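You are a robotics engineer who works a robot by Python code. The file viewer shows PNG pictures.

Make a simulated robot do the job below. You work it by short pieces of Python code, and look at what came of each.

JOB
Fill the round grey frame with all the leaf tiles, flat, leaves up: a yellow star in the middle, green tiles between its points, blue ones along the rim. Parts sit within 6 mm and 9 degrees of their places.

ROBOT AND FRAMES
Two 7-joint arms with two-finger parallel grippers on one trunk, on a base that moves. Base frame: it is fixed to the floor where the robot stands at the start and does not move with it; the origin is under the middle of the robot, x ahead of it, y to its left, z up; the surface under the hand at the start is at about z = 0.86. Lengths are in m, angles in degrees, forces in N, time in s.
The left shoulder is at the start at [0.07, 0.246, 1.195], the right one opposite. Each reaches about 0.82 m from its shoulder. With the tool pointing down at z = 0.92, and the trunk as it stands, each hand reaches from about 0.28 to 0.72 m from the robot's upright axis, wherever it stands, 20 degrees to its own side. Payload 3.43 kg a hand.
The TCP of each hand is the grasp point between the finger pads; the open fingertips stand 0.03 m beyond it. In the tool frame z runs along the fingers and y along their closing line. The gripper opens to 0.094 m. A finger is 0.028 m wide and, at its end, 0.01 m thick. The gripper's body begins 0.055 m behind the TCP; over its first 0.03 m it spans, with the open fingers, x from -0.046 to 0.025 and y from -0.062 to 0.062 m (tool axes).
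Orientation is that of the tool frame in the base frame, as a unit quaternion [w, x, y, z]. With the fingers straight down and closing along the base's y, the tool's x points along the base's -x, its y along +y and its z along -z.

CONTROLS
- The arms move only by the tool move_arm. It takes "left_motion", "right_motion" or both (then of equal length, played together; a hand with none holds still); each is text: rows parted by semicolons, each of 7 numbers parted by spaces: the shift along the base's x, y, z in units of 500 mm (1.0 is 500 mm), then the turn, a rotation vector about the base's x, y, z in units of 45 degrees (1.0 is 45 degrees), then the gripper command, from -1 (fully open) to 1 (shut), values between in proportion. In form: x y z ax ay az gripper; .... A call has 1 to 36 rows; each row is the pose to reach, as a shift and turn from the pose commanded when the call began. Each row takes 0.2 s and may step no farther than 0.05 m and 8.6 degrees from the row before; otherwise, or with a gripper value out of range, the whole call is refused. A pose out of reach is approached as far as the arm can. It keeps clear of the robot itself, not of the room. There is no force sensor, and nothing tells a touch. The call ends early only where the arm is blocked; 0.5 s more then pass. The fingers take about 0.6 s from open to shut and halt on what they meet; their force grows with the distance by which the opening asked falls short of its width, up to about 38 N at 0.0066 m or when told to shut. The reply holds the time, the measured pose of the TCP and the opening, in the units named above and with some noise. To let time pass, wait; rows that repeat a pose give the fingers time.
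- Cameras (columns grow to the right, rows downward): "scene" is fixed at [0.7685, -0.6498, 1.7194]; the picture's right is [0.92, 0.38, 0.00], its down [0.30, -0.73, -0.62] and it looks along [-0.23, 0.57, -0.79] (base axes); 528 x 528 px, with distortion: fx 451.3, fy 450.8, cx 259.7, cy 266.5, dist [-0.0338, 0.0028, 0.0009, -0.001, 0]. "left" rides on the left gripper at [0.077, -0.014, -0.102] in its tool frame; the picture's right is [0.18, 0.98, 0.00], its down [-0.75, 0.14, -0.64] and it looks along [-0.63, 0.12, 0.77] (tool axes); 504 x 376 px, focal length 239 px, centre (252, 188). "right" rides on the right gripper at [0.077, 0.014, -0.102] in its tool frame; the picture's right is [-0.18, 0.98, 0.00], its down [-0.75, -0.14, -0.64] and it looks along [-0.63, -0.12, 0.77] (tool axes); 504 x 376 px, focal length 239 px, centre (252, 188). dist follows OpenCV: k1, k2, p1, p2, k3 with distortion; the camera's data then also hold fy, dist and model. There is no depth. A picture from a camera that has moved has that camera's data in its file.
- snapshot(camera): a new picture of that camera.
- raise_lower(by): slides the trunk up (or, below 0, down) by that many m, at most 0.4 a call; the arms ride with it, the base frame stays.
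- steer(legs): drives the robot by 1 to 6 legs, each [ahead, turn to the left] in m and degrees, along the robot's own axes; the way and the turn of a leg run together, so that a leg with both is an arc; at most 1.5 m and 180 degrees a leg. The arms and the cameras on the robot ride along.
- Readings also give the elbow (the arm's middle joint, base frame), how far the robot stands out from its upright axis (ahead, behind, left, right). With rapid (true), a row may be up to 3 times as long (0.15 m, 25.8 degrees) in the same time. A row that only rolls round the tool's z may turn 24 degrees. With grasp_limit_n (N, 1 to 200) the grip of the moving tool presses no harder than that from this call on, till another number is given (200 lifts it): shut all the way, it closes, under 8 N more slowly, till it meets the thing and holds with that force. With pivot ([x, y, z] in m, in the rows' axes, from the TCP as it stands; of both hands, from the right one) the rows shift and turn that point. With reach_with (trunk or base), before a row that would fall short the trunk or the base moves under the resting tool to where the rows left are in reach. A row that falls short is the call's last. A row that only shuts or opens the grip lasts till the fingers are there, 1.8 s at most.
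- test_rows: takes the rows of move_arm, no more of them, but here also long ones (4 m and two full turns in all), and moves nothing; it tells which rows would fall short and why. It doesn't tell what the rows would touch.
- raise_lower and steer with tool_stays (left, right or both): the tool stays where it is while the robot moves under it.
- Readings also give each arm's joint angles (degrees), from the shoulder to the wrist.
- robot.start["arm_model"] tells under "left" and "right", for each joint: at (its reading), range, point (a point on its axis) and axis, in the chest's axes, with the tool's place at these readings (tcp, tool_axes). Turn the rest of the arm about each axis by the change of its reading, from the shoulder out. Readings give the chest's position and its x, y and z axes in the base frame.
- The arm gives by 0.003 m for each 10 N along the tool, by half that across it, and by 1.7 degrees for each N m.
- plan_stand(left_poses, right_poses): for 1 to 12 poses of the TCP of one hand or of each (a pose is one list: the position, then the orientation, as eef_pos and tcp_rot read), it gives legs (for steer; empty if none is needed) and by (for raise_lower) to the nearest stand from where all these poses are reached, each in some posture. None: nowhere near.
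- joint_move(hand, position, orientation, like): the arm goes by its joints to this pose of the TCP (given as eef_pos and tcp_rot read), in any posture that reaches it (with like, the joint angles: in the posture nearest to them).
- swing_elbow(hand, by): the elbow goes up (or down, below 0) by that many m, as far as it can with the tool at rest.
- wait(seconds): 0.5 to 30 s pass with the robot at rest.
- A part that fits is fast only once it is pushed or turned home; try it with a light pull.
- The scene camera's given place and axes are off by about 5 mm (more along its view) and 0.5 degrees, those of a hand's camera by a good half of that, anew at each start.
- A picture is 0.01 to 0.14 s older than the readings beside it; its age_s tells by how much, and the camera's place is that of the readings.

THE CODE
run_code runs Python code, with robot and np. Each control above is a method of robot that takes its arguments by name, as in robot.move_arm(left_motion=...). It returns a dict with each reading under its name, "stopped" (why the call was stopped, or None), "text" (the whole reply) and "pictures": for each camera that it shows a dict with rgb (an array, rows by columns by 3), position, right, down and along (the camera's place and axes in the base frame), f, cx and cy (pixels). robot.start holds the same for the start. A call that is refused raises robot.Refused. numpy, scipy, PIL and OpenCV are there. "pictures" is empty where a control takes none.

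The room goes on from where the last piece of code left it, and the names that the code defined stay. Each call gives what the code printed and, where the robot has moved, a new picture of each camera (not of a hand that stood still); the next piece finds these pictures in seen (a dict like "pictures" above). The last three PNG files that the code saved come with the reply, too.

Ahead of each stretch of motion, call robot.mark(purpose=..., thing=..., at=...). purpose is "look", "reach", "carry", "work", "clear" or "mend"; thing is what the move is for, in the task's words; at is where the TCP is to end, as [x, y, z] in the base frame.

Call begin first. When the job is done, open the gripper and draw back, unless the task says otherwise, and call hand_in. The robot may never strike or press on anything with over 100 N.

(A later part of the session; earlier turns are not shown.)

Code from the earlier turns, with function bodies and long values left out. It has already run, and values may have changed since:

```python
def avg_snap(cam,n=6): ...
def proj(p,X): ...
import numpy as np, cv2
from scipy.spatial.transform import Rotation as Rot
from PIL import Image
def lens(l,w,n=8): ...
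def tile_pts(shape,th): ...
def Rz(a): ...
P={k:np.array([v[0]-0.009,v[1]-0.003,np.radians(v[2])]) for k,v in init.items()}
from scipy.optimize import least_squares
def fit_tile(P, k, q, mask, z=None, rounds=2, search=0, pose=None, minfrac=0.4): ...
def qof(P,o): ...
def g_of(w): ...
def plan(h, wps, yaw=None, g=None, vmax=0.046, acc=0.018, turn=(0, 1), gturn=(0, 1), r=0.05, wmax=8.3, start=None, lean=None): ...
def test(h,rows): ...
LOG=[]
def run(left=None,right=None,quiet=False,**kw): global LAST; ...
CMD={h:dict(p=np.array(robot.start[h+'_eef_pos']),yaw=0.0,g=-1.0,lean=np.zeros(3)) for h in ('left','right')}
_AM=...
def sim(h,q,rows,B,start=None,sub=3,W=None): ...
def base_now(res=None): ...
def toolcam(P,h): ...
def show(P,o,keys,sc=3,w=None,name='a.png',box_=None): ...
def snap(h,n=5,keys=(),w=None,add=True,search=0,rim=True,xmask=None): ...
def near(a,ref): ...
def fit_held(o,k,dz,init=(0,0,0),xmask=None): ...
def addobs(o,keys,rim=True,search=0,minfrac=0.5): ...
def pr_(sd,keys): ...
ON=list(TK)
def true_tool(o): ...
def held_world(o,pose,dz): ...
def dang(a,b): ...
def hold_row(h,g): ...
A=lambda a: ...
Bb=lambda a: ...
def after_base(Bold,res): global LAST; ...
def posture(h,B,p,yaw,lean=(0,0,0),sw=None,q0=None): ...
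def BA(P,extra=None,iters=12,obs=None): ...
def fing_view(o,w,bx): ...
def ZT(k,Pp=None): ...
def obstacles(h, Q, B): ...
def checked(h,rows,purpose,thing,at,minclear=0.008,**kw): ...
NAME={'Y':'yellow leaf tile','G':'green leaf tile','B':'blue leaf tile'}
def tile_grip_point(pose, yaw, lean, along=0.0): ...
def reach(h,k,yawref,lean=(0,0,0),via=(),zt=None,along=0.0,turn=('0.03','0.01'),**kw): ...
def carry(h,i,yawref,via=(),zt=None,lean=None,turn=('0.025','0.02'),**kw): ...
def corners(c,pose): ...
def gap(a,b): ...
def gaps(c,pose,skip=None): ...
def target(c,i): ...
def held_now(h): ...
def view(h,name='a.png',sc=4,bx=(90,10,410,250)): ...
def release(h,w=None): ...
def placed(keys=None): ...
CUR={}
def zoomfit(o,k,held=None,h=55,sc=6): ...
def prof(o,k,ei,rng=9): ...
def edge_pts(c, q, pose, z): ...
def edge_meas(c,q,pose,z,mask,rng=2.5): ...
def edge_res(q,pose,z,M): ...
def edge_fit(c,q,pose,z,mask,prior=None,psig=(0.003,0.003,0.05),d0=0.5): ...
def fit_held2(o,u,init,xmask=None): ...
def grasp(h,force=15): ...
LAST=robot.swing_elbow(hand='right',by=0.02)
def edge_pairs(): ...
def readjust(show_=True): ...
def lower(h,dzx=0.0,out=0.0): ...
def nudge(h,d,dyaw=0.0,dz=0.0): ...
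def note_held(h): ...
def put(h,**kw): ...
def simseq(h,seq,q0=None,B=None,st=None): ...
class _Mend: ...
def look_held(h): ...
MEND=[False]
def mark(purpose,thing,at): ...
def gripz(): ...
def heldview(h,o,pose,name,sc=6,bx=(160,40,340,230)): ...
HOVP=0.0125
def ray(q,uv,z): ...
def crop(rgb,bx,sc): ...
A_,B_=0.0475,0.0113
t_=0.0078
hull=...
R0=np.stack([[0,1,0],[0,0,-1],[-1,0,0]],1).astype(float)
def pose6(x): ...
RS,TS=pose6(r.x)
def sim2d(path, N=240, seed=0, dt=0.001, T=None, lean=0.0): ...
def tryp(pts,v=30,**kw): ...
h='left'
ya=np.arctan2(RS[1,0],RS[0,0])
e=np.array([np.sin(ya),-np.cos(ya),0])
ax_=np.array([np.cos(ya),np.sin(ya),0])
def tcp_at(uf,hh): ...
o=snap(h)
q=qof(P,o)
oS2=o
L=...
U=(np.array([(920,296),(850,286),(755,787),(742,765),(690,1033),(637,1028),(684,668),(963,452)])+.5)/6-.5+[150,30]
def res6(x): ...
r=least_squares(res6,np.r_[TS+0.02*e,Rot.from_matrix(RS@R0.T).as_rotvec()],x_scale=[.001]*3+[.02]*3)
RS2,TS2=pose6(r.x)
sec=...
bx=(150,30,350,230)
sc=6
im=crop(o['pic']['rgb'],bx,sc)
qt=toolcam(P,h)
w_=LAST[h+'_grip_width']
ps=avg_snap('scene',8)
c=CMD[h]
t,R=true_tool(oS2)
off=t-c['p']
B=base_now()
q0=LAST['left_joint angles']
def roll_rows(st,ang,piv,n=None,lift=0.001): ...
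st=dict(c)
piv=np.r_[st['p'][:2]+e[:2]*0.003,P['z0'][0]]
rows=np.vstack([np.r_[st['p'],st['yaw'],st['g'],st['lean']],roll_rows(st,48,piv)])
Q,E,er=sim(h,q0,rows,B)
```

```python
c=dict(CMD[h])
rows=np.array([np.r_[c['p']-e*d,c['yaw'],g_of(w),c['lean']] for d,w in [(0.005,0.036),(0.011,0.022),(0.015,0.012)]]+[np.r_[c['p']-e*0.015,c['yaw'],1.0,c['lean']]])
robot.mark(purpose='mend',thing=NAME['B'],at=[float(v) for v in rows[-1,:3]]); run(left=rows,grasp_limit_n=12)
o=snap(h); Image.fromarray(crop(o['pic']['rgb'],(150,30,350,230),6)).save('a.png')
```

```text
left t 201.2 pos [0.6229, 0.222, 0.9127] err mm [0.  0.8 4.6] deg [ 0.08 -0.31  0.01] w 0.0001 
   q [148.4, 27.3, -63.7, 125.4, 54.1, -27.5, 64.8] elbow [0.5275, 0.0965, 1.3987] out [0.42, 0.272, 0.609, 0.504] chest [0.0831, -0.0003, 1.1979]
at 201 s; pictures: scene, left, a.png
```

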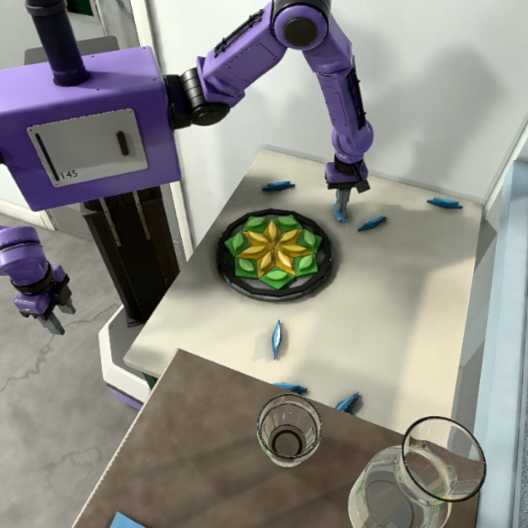

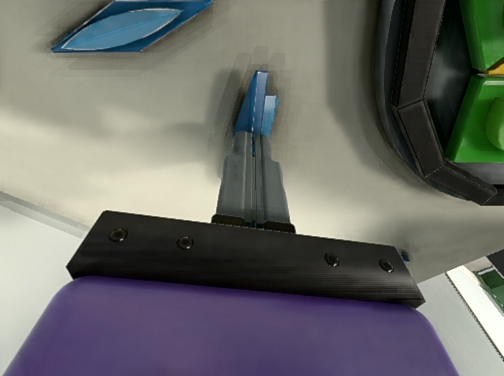

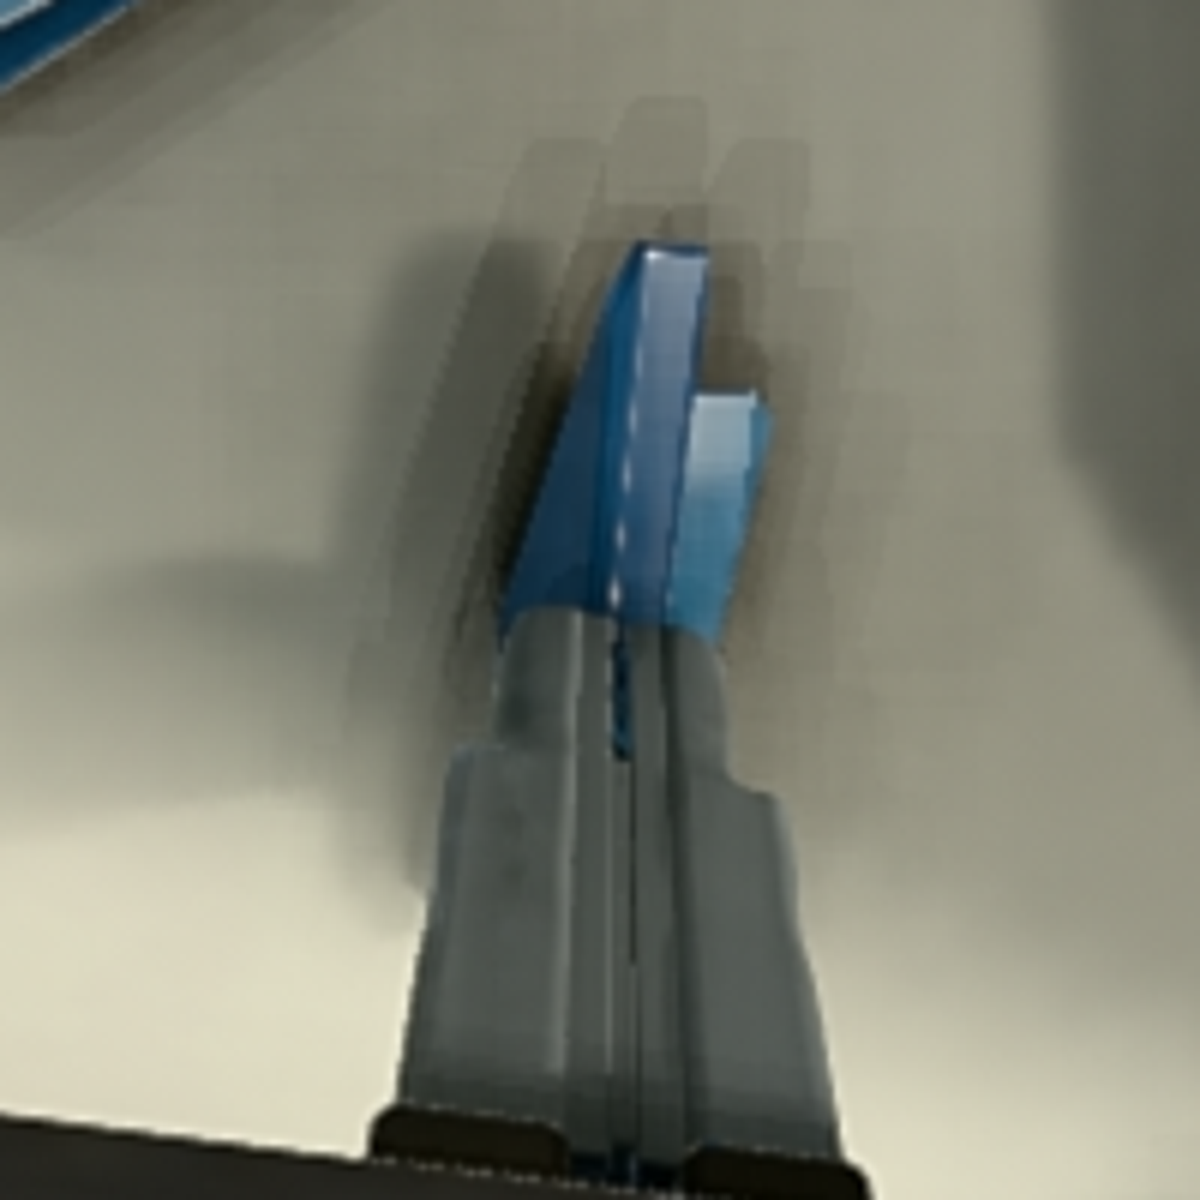

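```python
addobs(o,['B3'],search=0.001); BA(P,iters=3); q=qof(P,o); oS3=o
L=np.array([[-A_,0,t_],[-A_,0,0.0005],[0,B_-0.0012,0],[-0.0335,0,0.0172],[-0.031,0,0.0195]])
U=(np.array([(708,247),(640,243),(502,635),(757,392),(773,412)])+.5)/6-.5+[150,30]
# edge lines: upper plate edge (top face) and chamfer start
ln=[(np.array([[-A_,0,t_],[0,-B_,t_]]),(667,610)),(np.array([[-A_,0,.0015],[0,-B_,.0015]]),(612,600))]
def res6(x):
    R,T=pose6(x); r=[(proj(q,L@R.T+T)-U).ravel()/0.6,[((hull@R.T+T)[:,2].min()-P['z0'][0])/0.0005,R[2,0]/0.02]]
    for s,p in ln:
        a,b=proj(q,s@R.T+T); n=np.array([b[1]-a[1],a[0]-b[0]]); r.append([((np.array(p)+.5)/6-.5+[150,30]-a)@n/np.linalg.norm(n)/0.4])
    return np.concatenate(r)
r=least_squares(res6,np.r_[TS2,Rot.from_matrix(RS2@R0.T).as_rotvec()],x_scale=[.001]*3+[.02]*3); RS3,TS3=pose6(r.x)
print(np.round(r.fun,1)); print('u',(TS3-TS)@e*1e3,'along',(TS3-TS)@ax_*1e3); print('sd',np.sqrt(np.diag(np.linalg.inv(r.jac.T@r.jac)))*[1e3,1e3,1e3,57,57,57])
print('yaw',np.degrees(np.arctan2(RS3[1,0],RS3[0,0])),'pitch',np.degrees(np.arcsin(RS3[2,0])),'leaf dir elevation',np.degrees(np.arcsin(RS3[2,2])))
t,R=true_tool(o); print('tcp u',((t-TS)@e)*1e3,'along',(t-TS)@ax_*1e3,'tip h',(t[2]-0.03-P['z0'][0])*1e3)
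sec=np.array([[0,-B_,t_],[0,-B_,.0015],[0,B_,.0015],[0,B_,t_],[0,.006,.0172],[0,0,.0195],[0,-.006,.0172],[0,-.006,t_]])@RS3.T+TS3
print(np.round(np.c_[(sec-TS)@e,sec[:,2]-P['z0'][0]]*1e3,1))
ps=avg_snap('scene',8); Image.fromarray(crop(ps['rgb'],(315,180,375,235),16)).save('b.png')
print([ (round(x[0],1),x[2]['left_eef_pos'],x[2]['left_grip_width']) for x in LOG[-3:]]); print(LAST['text'][:600])
```

```text
[ 0.6 -0.6  0.8 -1.1  2.4 -0.3 -1.2  0.5 -2.4  1.5  0.4 -1.3  0.9 -0.9]
u 24.851018298936907 along 0.3775862254644616
sd [0.2614 0.1983 0.4821 0.844  1.1639 0.5174]
yaw 116.64294686916777 pitch -1.5463231417154628 leaf dir elevation -26.859252041638367
tcp u 18.753736352817146 along 0.2618539870431771 tip h 23.069173989765936
[[12.8 20.4]
 [18.4 23.2]
 [28.6  3.1]
 [23.   0.2]
 [12.2  0.7]
 [ 7.5  5. ]
 [ 6.8 11.4]
 [15.2 15.6]]
[(196.0, [0.6109, 0.2144, 0.8936], 0.0496), (197.2, [0.635, 0.2288, 0.9078], 0.0496), (201.2, [0.6229, 0.222, 0.9127], 0.0001)]
time_s: 201.2
left_eef_pos: [0.6229, 0.222, 0.9127]
left_tcp_rot: [-0.002, 0.858, -0.514, 0.002]
left_grip_width: 0.0001
left_joint angles: [148.4, 27.3, -63.7, 125.4, 54.1, -27.5, 64.8]
left_elbow: [0.5275, 0.0965, 1.3987]
right_eef_pos: [0.2117, -0.37, 0.9764]
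right_tcp_rot: [0.001, -0.104, 0.995, 0.002]
right_grip_width: 0.0382
right_joint angles: [124.3, 42.6, 50.2, 130.8, -58.9, -74.3, 36.0]
right_elbow: [-0.0703, -0.4804, 1.3106]
left joints allow a turn about the tool's z of: [280.0, -120.0]
trunk travel left (down, up): [-0.778, 0.062]
robot x, y, heading: [0.0847, 0.0007, -50.0]
stand
at 201 s; pictures: b.png
```

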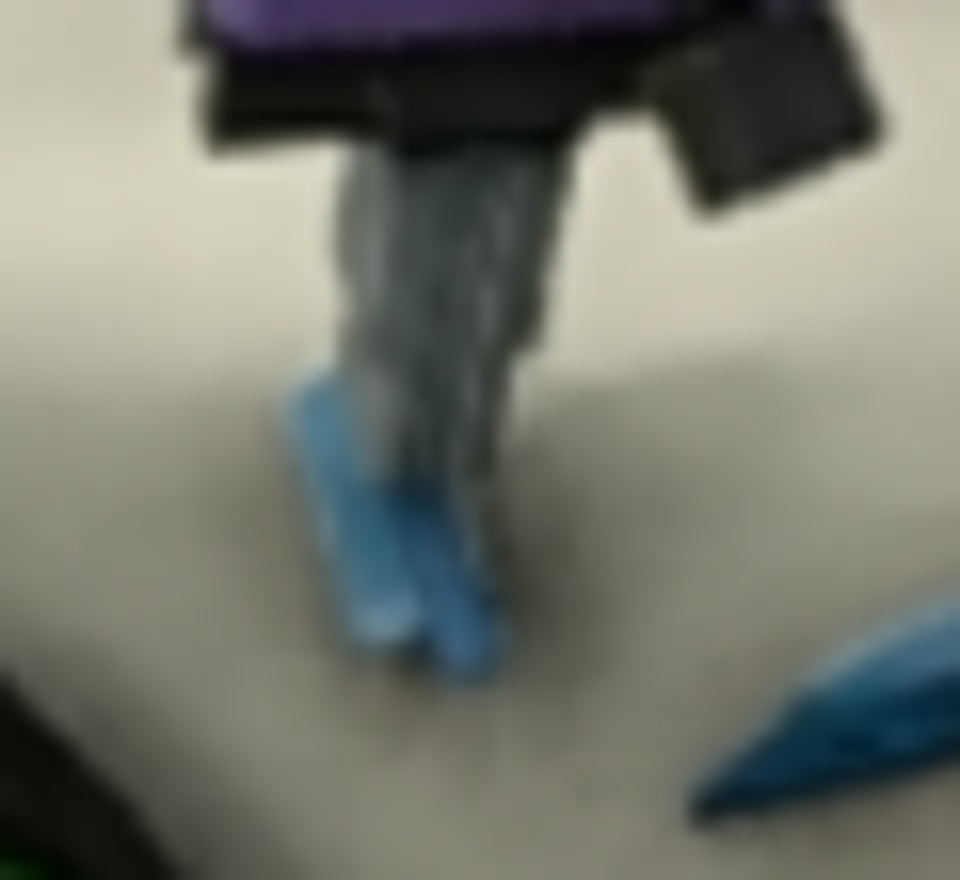

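```python
c=dict(CMD[h]); u0=18.3
def tp(u_,hh): return np.r_[(c['p']+e*(u_-u0)*1e-3)[:2],P['z0'][0]+0.030+hh*1e-3]
rows=np.array([np.r_[tp(u_,hh),c['yaw'],1.0,c['lean']] for u_,hh in [(21,20.6),(27,20.6),(33,20.4),(39,20.4),(45,20.2),(50,19.8)]])
robot.mark(purpose='mend',thing=NAME['B'],at=[float(v) for v in rows[-1,:3]]); run(left=rows)
o=snap(h); Image.fromarray(crop(o['pic']['rgb'],(150,30,350,230),6)).save('a.png')
ps=avg_snap('scene',8); Image.fromarray(crop(ps['rgb'],(315,180,375,235),16)).save('b.png')
```

```text
left t 202.9 pos [0.65, 0.2376, 0.9097] err mm [-0.9  1.5 -0.2] deg [-0.1   0.06  0.01] w 0.0001 
   q [145.2, 29.7, -63.7, 118.6, 53.4, -32.5, 68.8] elbow [0.539, 0.0992, 1.3853] out [0.42, 0.272, 0.641, 0.502] chest [0.0842, 0.0001, 1.1984]
at 203 s; pictures: scene, left, a.png, b.png
```

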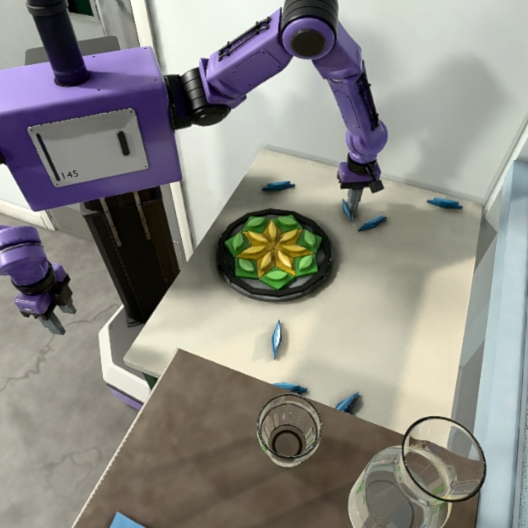

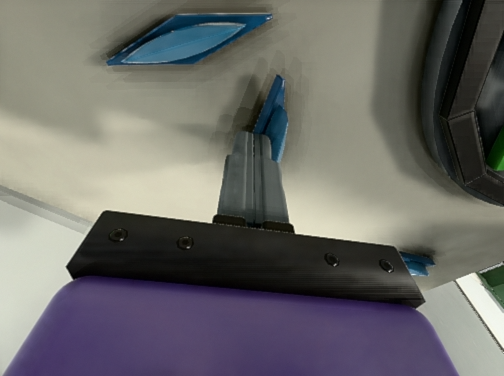

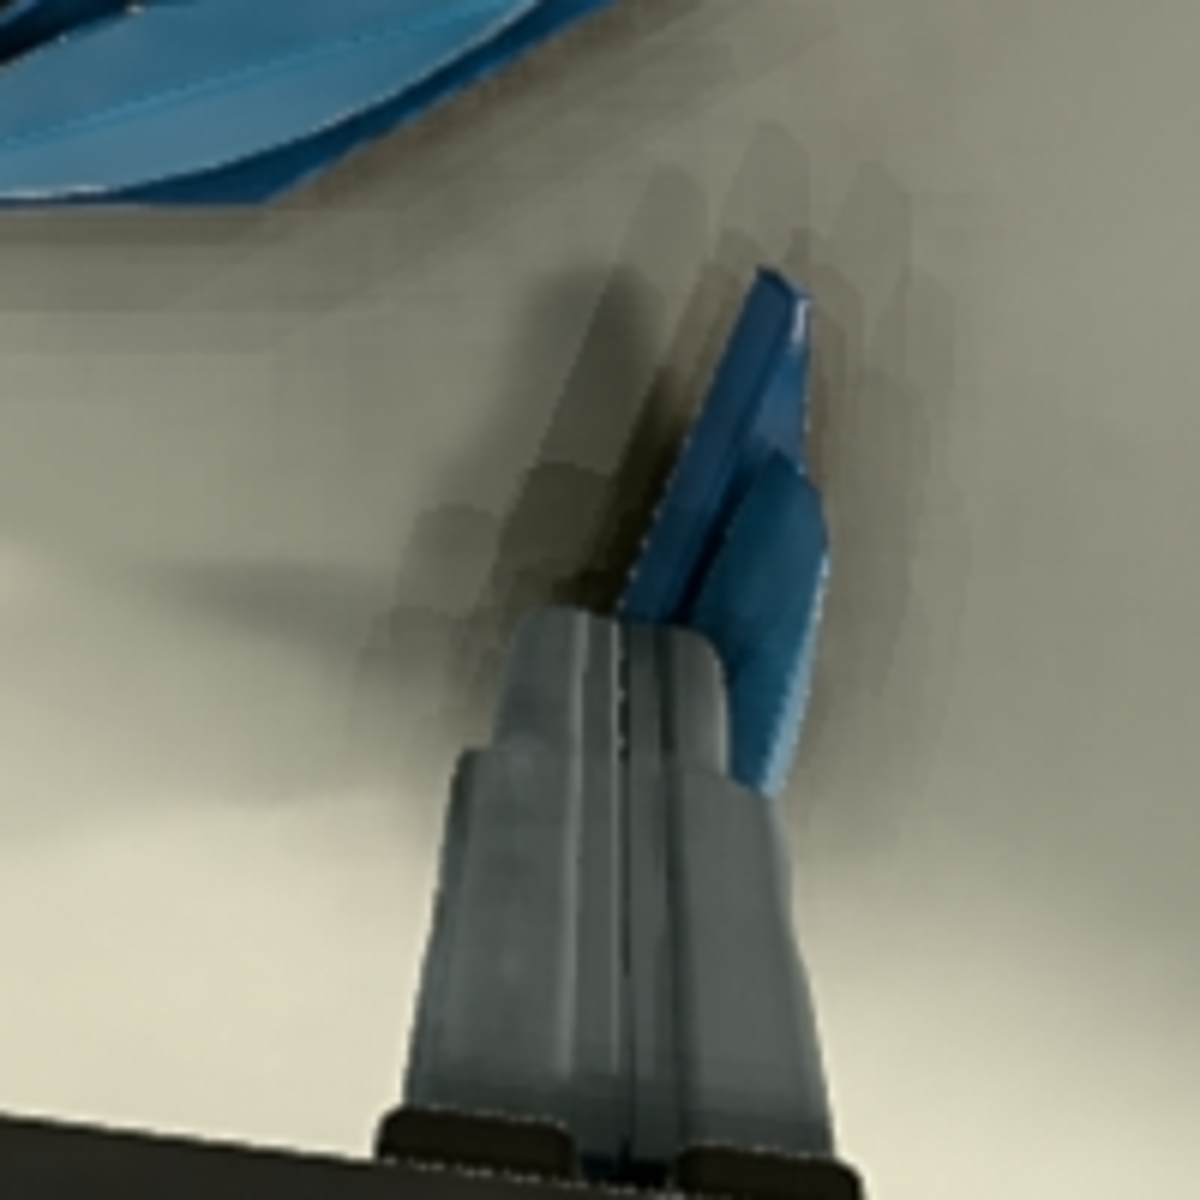

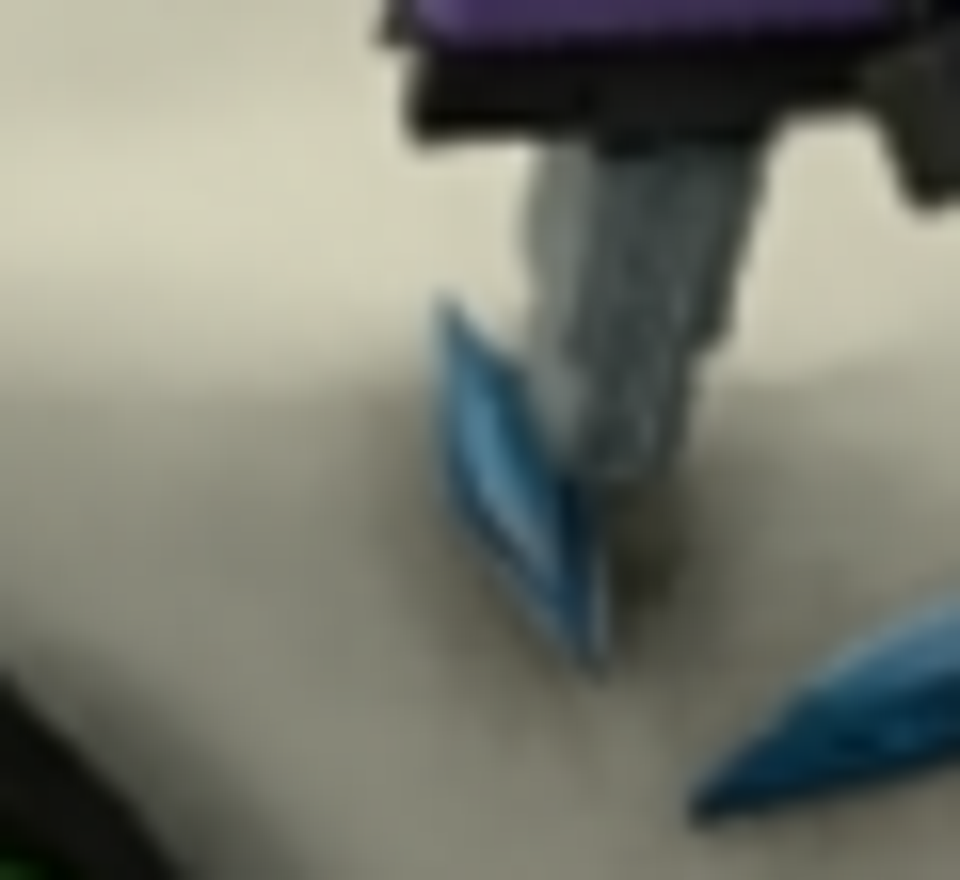

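```python
rows=np.array([np.r_[tp(u_,hh),c['yaw'],g_of(w),c['lean']] for u_,hh,w in [(54,22,0),(57,28,0),(53,37,0.004),(44,42,0.018),(39,42.6,0.027)]])
robot.mark(purpose='mend',thing=NAME['B'],at=[float(v) for v in rows[-1,:3]]); run(left=rows)
o=snap(h); P['B8']=np.r_[(TS+e*0.039)[:2],ya]; ON.append('B8')
addobs(o,['B3','B1'],search=0.001); f=fit_tile(P,'B8',qof(P,o),o['mask'],search=0.005); print(f); P['B8']=f['pose'].copy()
addobs(o,['B8','B3','B1'],search=0.001); BA(P,iters=4); print(P['B8'],list(o['tiles']))
im=show(P,o,['B8','B3'],sc=4,name='a.png',box_=(90,10,410,250))
```

```text
left t 204.3 pos [0.6423, 0.2304, 0.934] err mm [ 1.1 -0.6  1.3] deg [0.   0.   0.01] w 0.0269 
   q [147.4, 24.8, -65.9, 122.2, 53.2, -34.7, 70.0] elbow [0.5217, 0.0896, 1.4028] out [0.42, 0.272, 0.63, 0.502] chest [0.0841, 0.0, 1.1985]
{'pose': array([0.6369, 0.2303, 2.0194]), 'frac': 1, 'rms': np.float64(10.782849478052734), 'sd': array([0.0002, 0.0004, 0.0029]), 'uv': array([[246.1453, 166.5408],
       [266.7203,  88.1863]])}
[0.6367 0.229  1.9917] ['B8', 'B3']
at 204 s; pictures: scene, left, a.png
```

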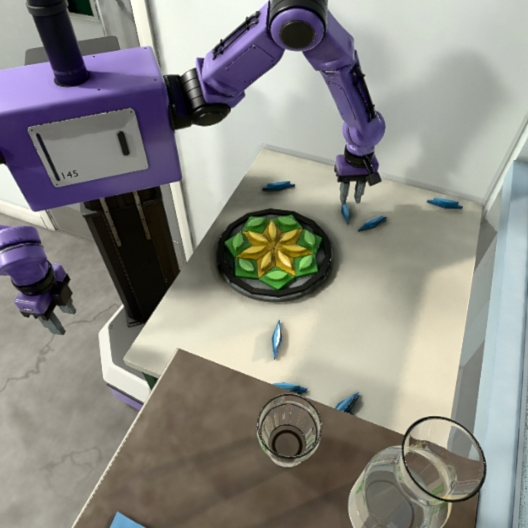

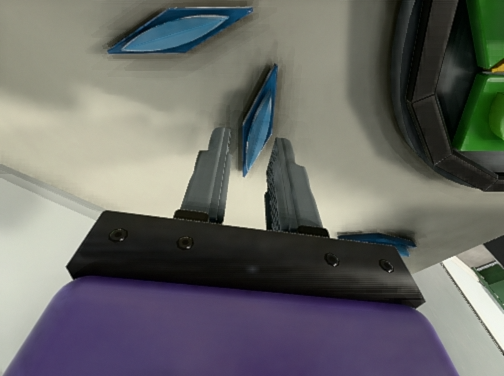

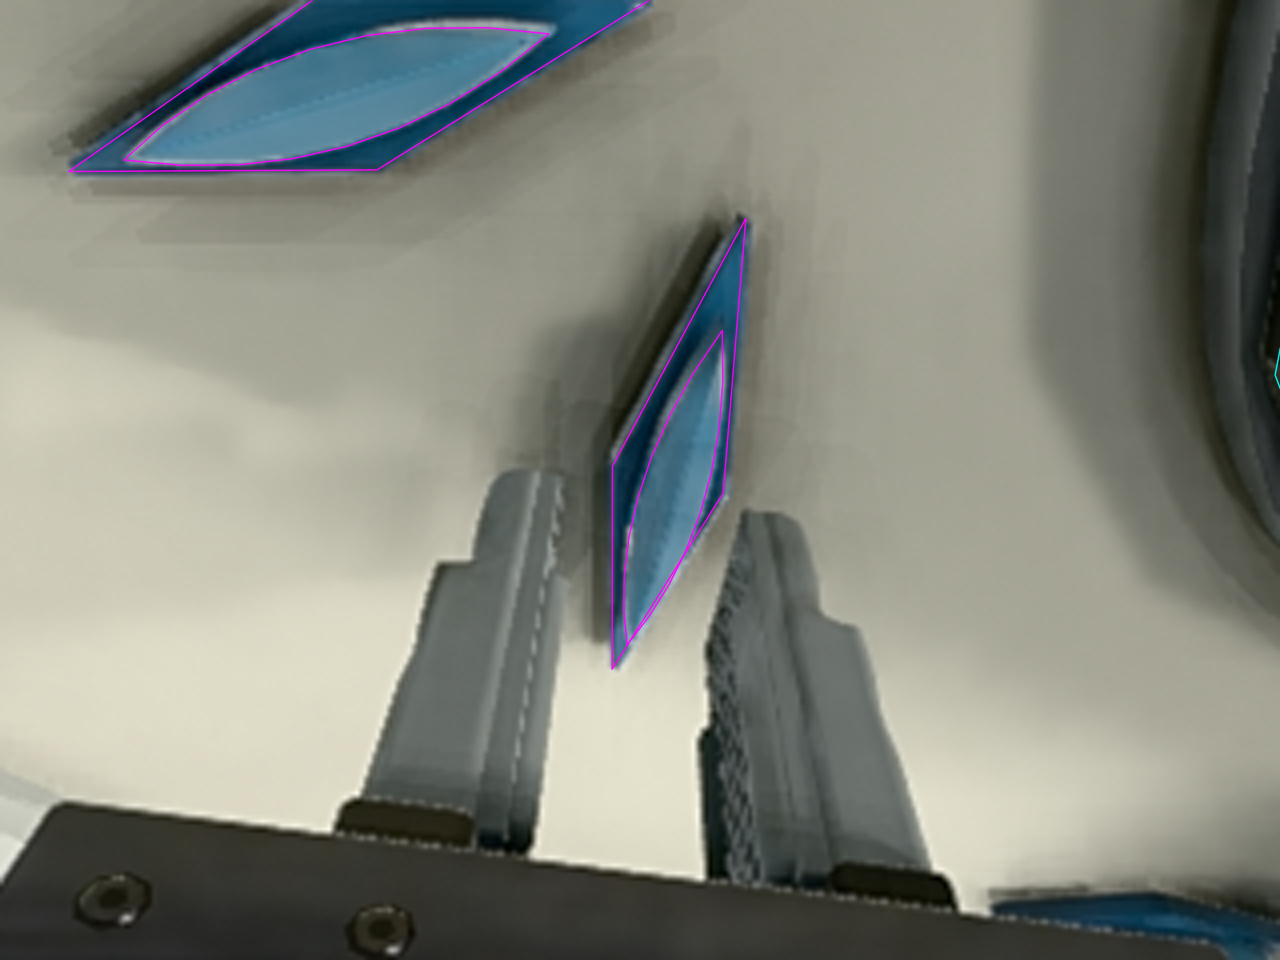

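```python
GZ=[0.0004]
def gripz(): return P['z0'][0]+P['th'][0]+GZ[0]+0.030
CUR['left']=dict(k='B8',along=0.0,o=o)
grasp('left')
u=CUR['left']; heldview('left',u['og'],u['held'][-1],'a.png'); print(u['dz'],u['og']['err']*1e3)
```

```text
correction mm [ -5.4  -2.1 -34.5] deg -4.3 true z - cmd 1.3
  before closing: colour [-0.8 -0.3 -0.2] edges [ 0.2 -0.3  0.1] [1, 11, 11, 8] 0.85 expected [0. 0. 0.]
left t 206.8 pos [0.6364, 0.2286, 0.8999] err mm [ 0.7 -0.3  1.7] deg [-0.1   0.06 -0.15] w 0.0111 
   q [147.1, 30.9, -62.7, 121.5, 52.1, -27.4, 62.2] elbow [0.5399, 0.1089, 1.3871] out [0.42, 0.272, 0.624, 0.502] chest [0.0837, -0.0001, 1.1985]
  held [-0.1 -0.3  0.1] [0, 8, 9, 0] rms 0.28 d 0.85
-0.03902655706359578 [ 0.7673 -1.2653  1.3832]
at 207 s; pictures: scene, left, a.png
```

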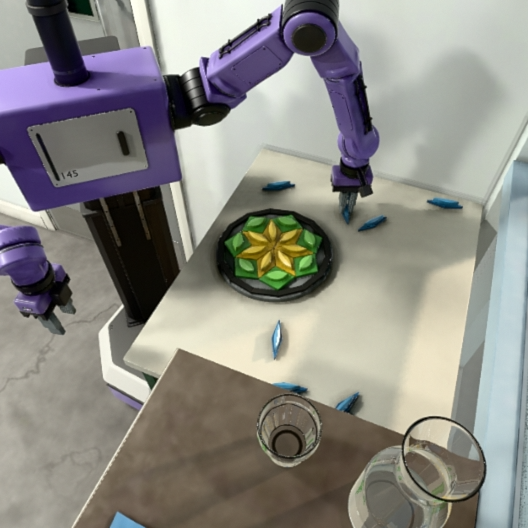

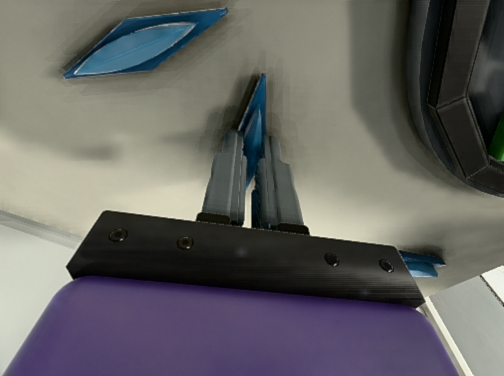

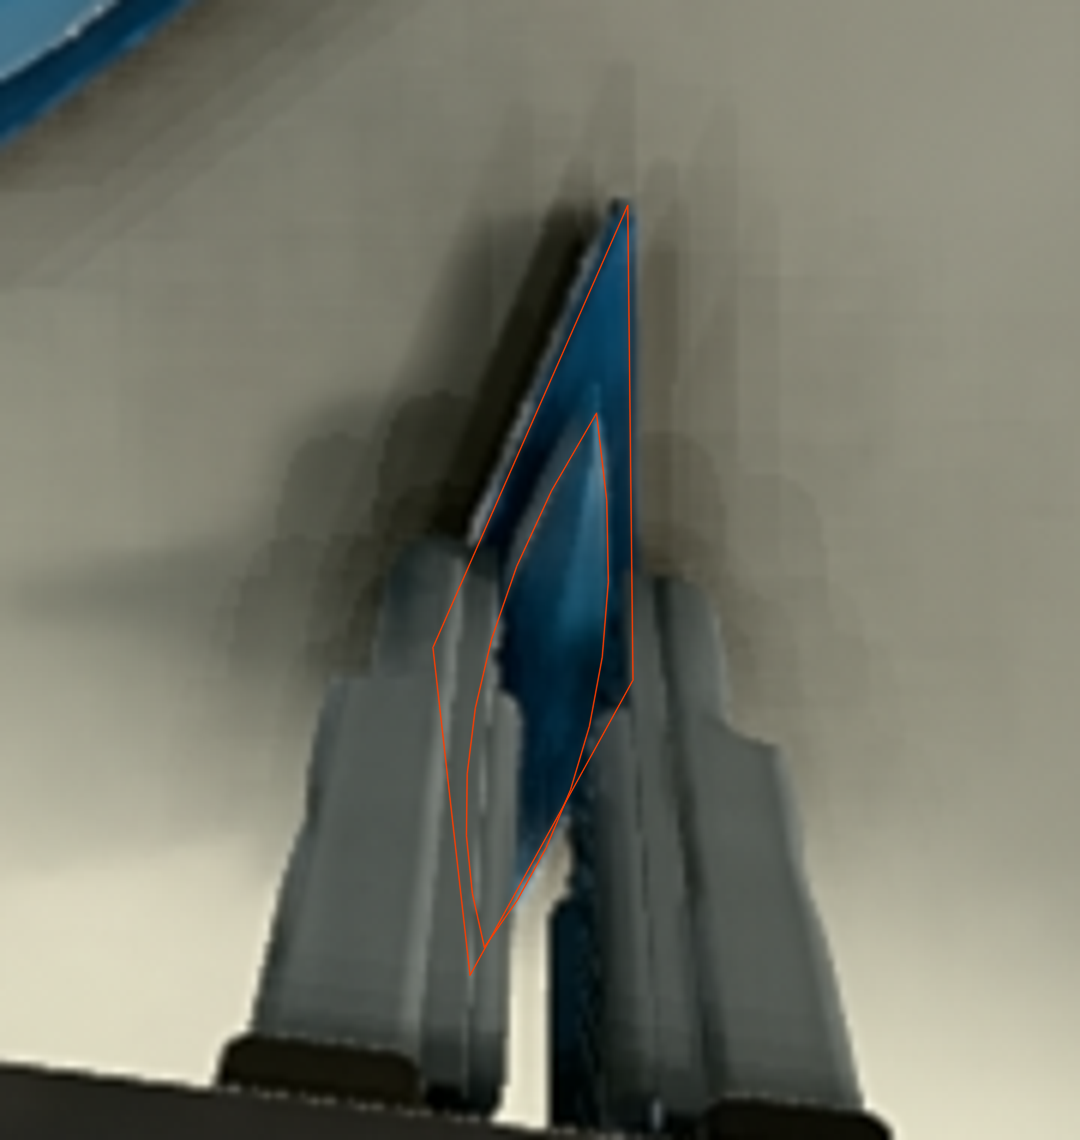

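```python
MEND[0]=False
def carryB(h,i,yawref,via=(),lean=None,turn=('0.02','0.02'),hz=0.0175,out=0.012,r=0.022,vmax=0.046,**kw):
    u=CUR[h]; k=u['k']; c=CMD[h]; u['slot']=i; s=target(k[0],i); hp=u['held'][-1]
    yaw=near(np.degrees(s[2]-hp[2]),yawref); xy=s[:2]-(Rz(np.radians(yaw))@[hp[0],hp[1],0])[:2]
    zp=u['zg']+P['fs'][4]; zt=zp+hz; rad=(s[:2]-P['F'][:2]); rad/=np.linalg.norm(rad)
    wps=[[c['p'][0],c['p'][1],zt]]+[list(v)+[zt]*(3-len(v)) for v in via]+[[*(xy+rad*out),zt],[xy[0],xy[1],zp+HOVP]]
    rows=plan(h,wps,yaw=yaw,turn=turn,r=r,lean=lean,vmax=vmax)
    # clearance of the carried plate to the leaves already placed
    prev=np.r_[c['p'],c['yaw']]; mc=9
    for rw in rows:
        for f in np.linspace(0,1,6)[1:]:
            x=prev+(rw[:4]-prev)*f; ps=np.r_[x[:2]+(Rz(np.radians(x[3]))@[hp[0],hp[1],0])[:2],np.radians(x[3])+hp[2]]; zb=x[2]-u['zg']; a=corners('B',ps)
            for j in ON:
                top=ZT(j)-P['z0'][0]+0.020
                if np.linalg.norm(P[j][:2]-ps[:2])<0.12:
                    lf=lens(*P['sh'+j[0]][2:])[::-1]@Rz(P[j][2])[:2,:2].T+P[j][:2]; mc=min(mc,max(gap(a,lf),zb-top))
        prev=rw[:4]
    print('  tile to leaves on the way: %.1f mm'%(mc*1e3)); assert mc>0.004
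    checked(h,rows,'carry',NAME[k[0]],[xy[0],xy[1],zp],**kw); o=look_held(h); view(h); return o
o=carryB('left',0,103,via=[(0.641,0.10)])
```

```text
tile to leaves on the way: 10.7 mm
carry 7 rows; sim end [143.   5. -38. 130.  56. -29.  80.] clear wall,counter,glass [0.129, 0.298, 0.351] 
left t 208.7 pos [0.622, 0.0454, 0.9274] err mm [-0.9  0.2  0.5] deg [ 0.02 -0.16  0.06] w 0.0111 
   q [142.6, 4.5, -37.9, 129.8, 57.0, -29.0, 79.5] elbow [0.4716, -0.0143, 1.414] out [0.42, 0.272, 0.496, 0.502] chest [0.084, 0.0002, 1.1985]
  held [-0.1 -0.   0.4] [0, 8, 8, 0] rms 0.13 d 1.03 seen ['Y4p', 'G6p'] rim 8 n [-0.6 -0.4 -0.   0.  -0.2 -0.4] res 0.31
  off target mm,deg [ 0.3 -0.5  0.1] height 10.9 gaps now {'Y7p': 4.3, 'G7p': 2.1, 'G6p': 1.4, 'rim': 1.6} at target {'Y7p': 4.2, 'G7p': 1.9, 'G6p': 1.4, 'rim': 1.8}
at 209 s; pictures: scene, left, a.png
```

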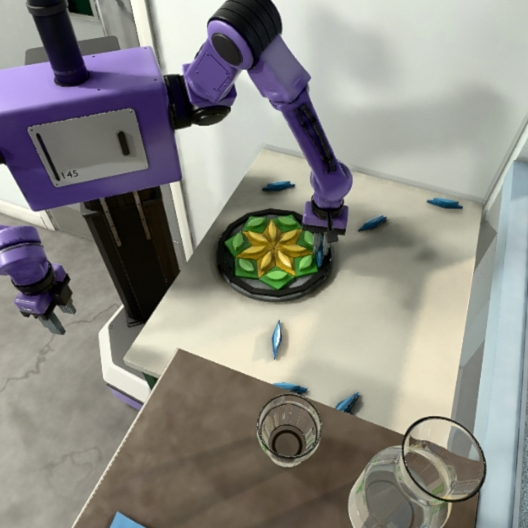

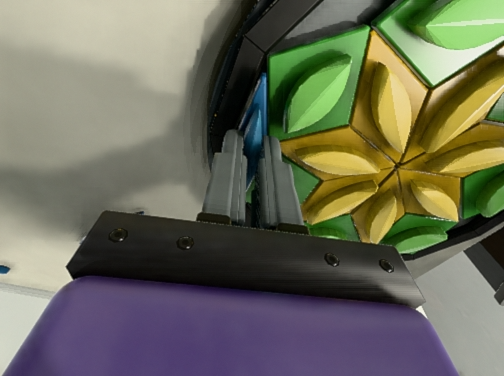

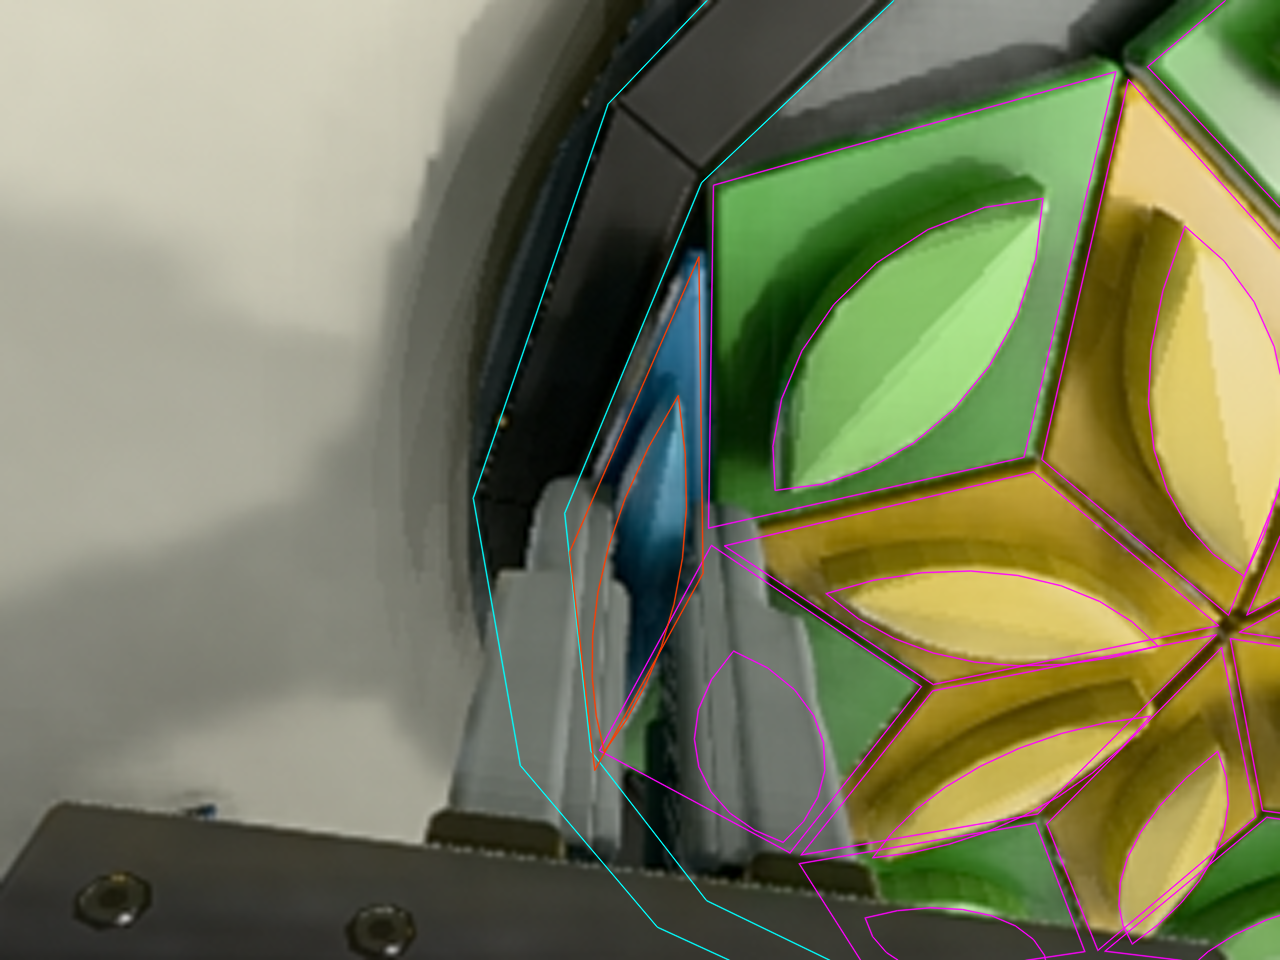

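```python
def lowerB(h,dzx):
    readjust(); lower(h,dzx=dzx); u=CUR[h]; hw,zb=held_now(h); s=target('B',u['slot']); note_held(h)
    ok=np.linalg.norm((hw-s)[:2])<0.0016 and zb-ZT('p')<0.0015 and abs(dang(hw[2],s[2]))<0.025; print('seated',ok); return ok
if lowerB('left',0.0006): release('left',0.020)
```

```text
smallest gap to come 0.9 mm; largest shift 1.0 mm
left t 209.9 pos [0.6227, 0.0461, 0.9156] err mm [0.  0.3 0.6] deg [-0.07 -0.09  0.16] w 0.0111 
   q [141.3, 6.6, -36.9, 129.1, 57.3, -26.8, 77.9] elbow [0.4823, -0.0106, 1.4079] out [0.42, 0.272, 0.496, 0.502] chest [0.0841, 0.0001, 1.1986]
  held [-0.1 -0.3 -2.1] [0, 8, 9, 0] rms 0.82 d 0.92 seen ['Y4p', 'G6p'] rim 7 n [-0.3  0.1  0.2 -0.2 -0.2 -0. ] res 0.64
  off target mm,deg [ 0.6 -1.2 -0.9] height -0.1 gaps now {'Y7p': 4.6, 'G7p': 2.5, 'G6p': 1.2, 'rim': 1.1} at target {'Y7p': 4.2, 'G7p': 1.9, 'G6p': 1.2, 'rim': 1.7}
seated True
   B8p slot 0 off [0.1 0.1 1.6] {'Y7p': 3.9, 'G7p': 0.3, 'G6p': 0.8, 'rim': 1.2}
at 210 s; pictures: scene, left, a.png
```

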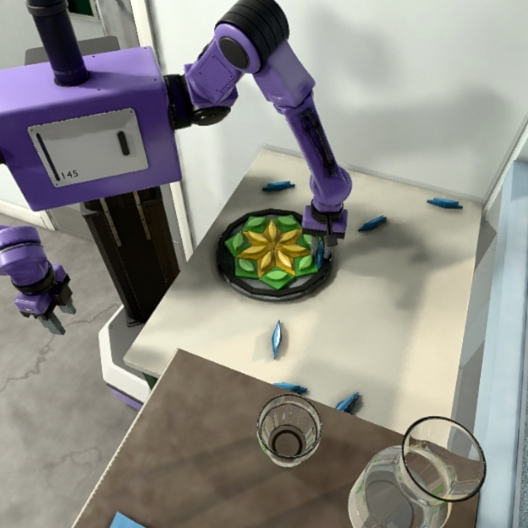

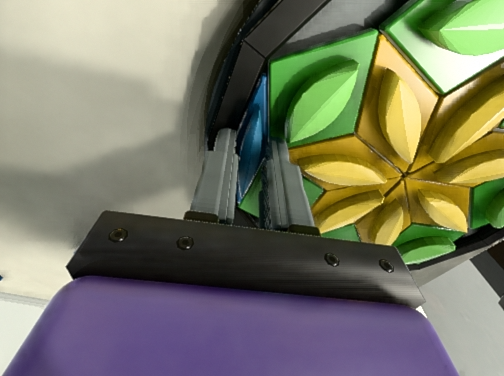

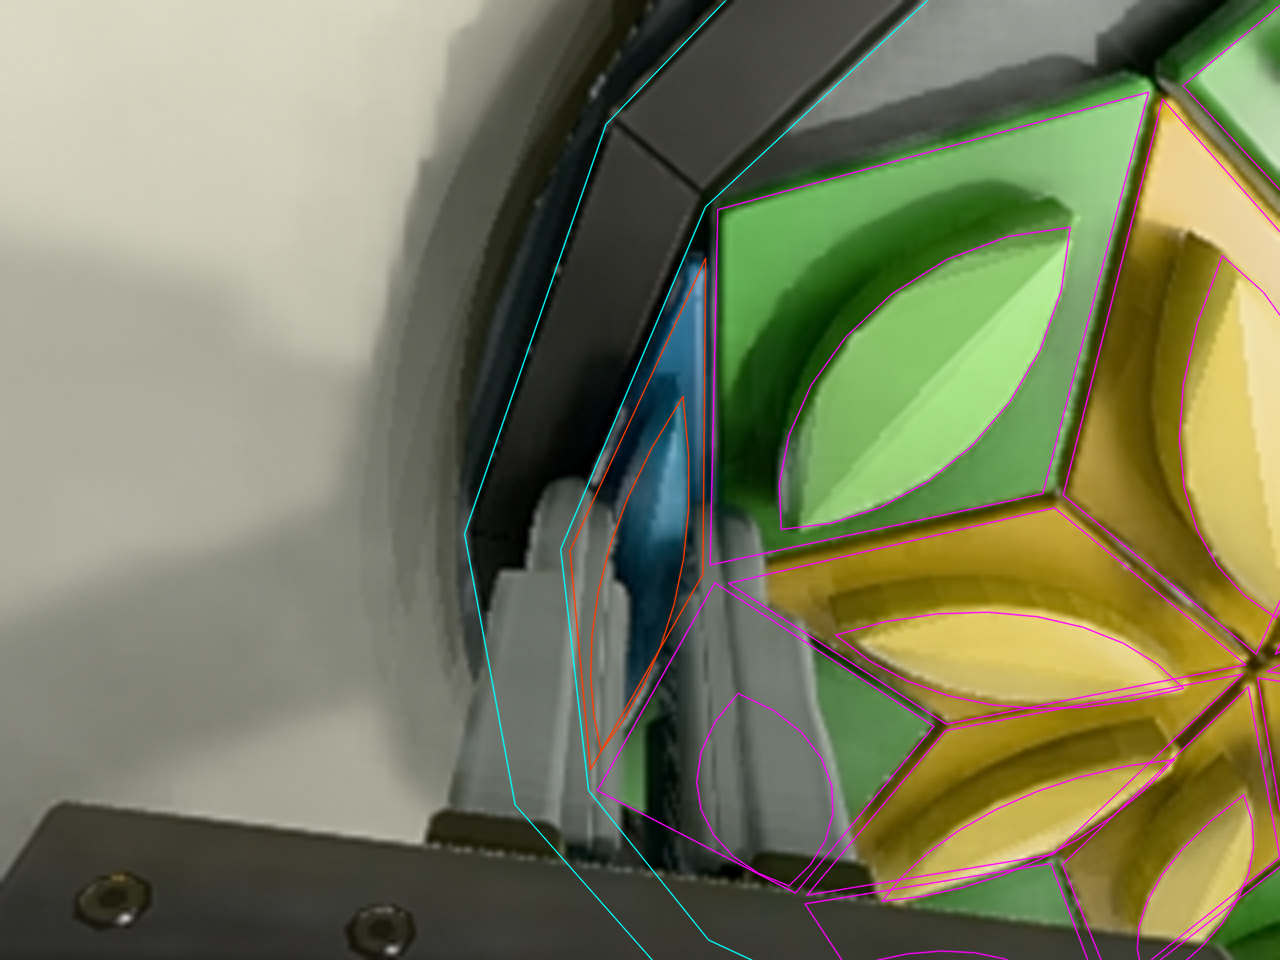

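```python
o=reach('left','B3',52)
im=show(P,o,['B3'],sc=4,name='a.png',box_=(90,10,410,250))
ps=avg_snap('scene',6); Image.fromarray(crop(ps['rgb'],(205,195,345,310),8)).save('b.png')
```

```text
reach 9 rows; sim end [149.  32. -58. 108.  31. -37.  31.] clear wall,counter,glass [0.144, 0.299, 0.352] 
left t 212.6 pos [0.7163, 0.2093, 0.9332] err mm [ 1.3 -0.9  0.9] deg [-0.05  0.1  -0.1 ] w 0.0269 
   q [149.3, 31.9, -57.9, 107.2, 30.4, -38.0, 31.7] elbow [0.5377, 0.1171, 1.3896] out [0.42, 0.272, 0.672, 0.502] chest [0.0841, -0.0002, 1.1985]
  seen ['B3'] moved mm [ 0.  0. -0.] n [-0.1 -0.1 -0.1  0.1  0.  -0.2]
at 213 s; pictures: scene, left, a.png, b.png
```

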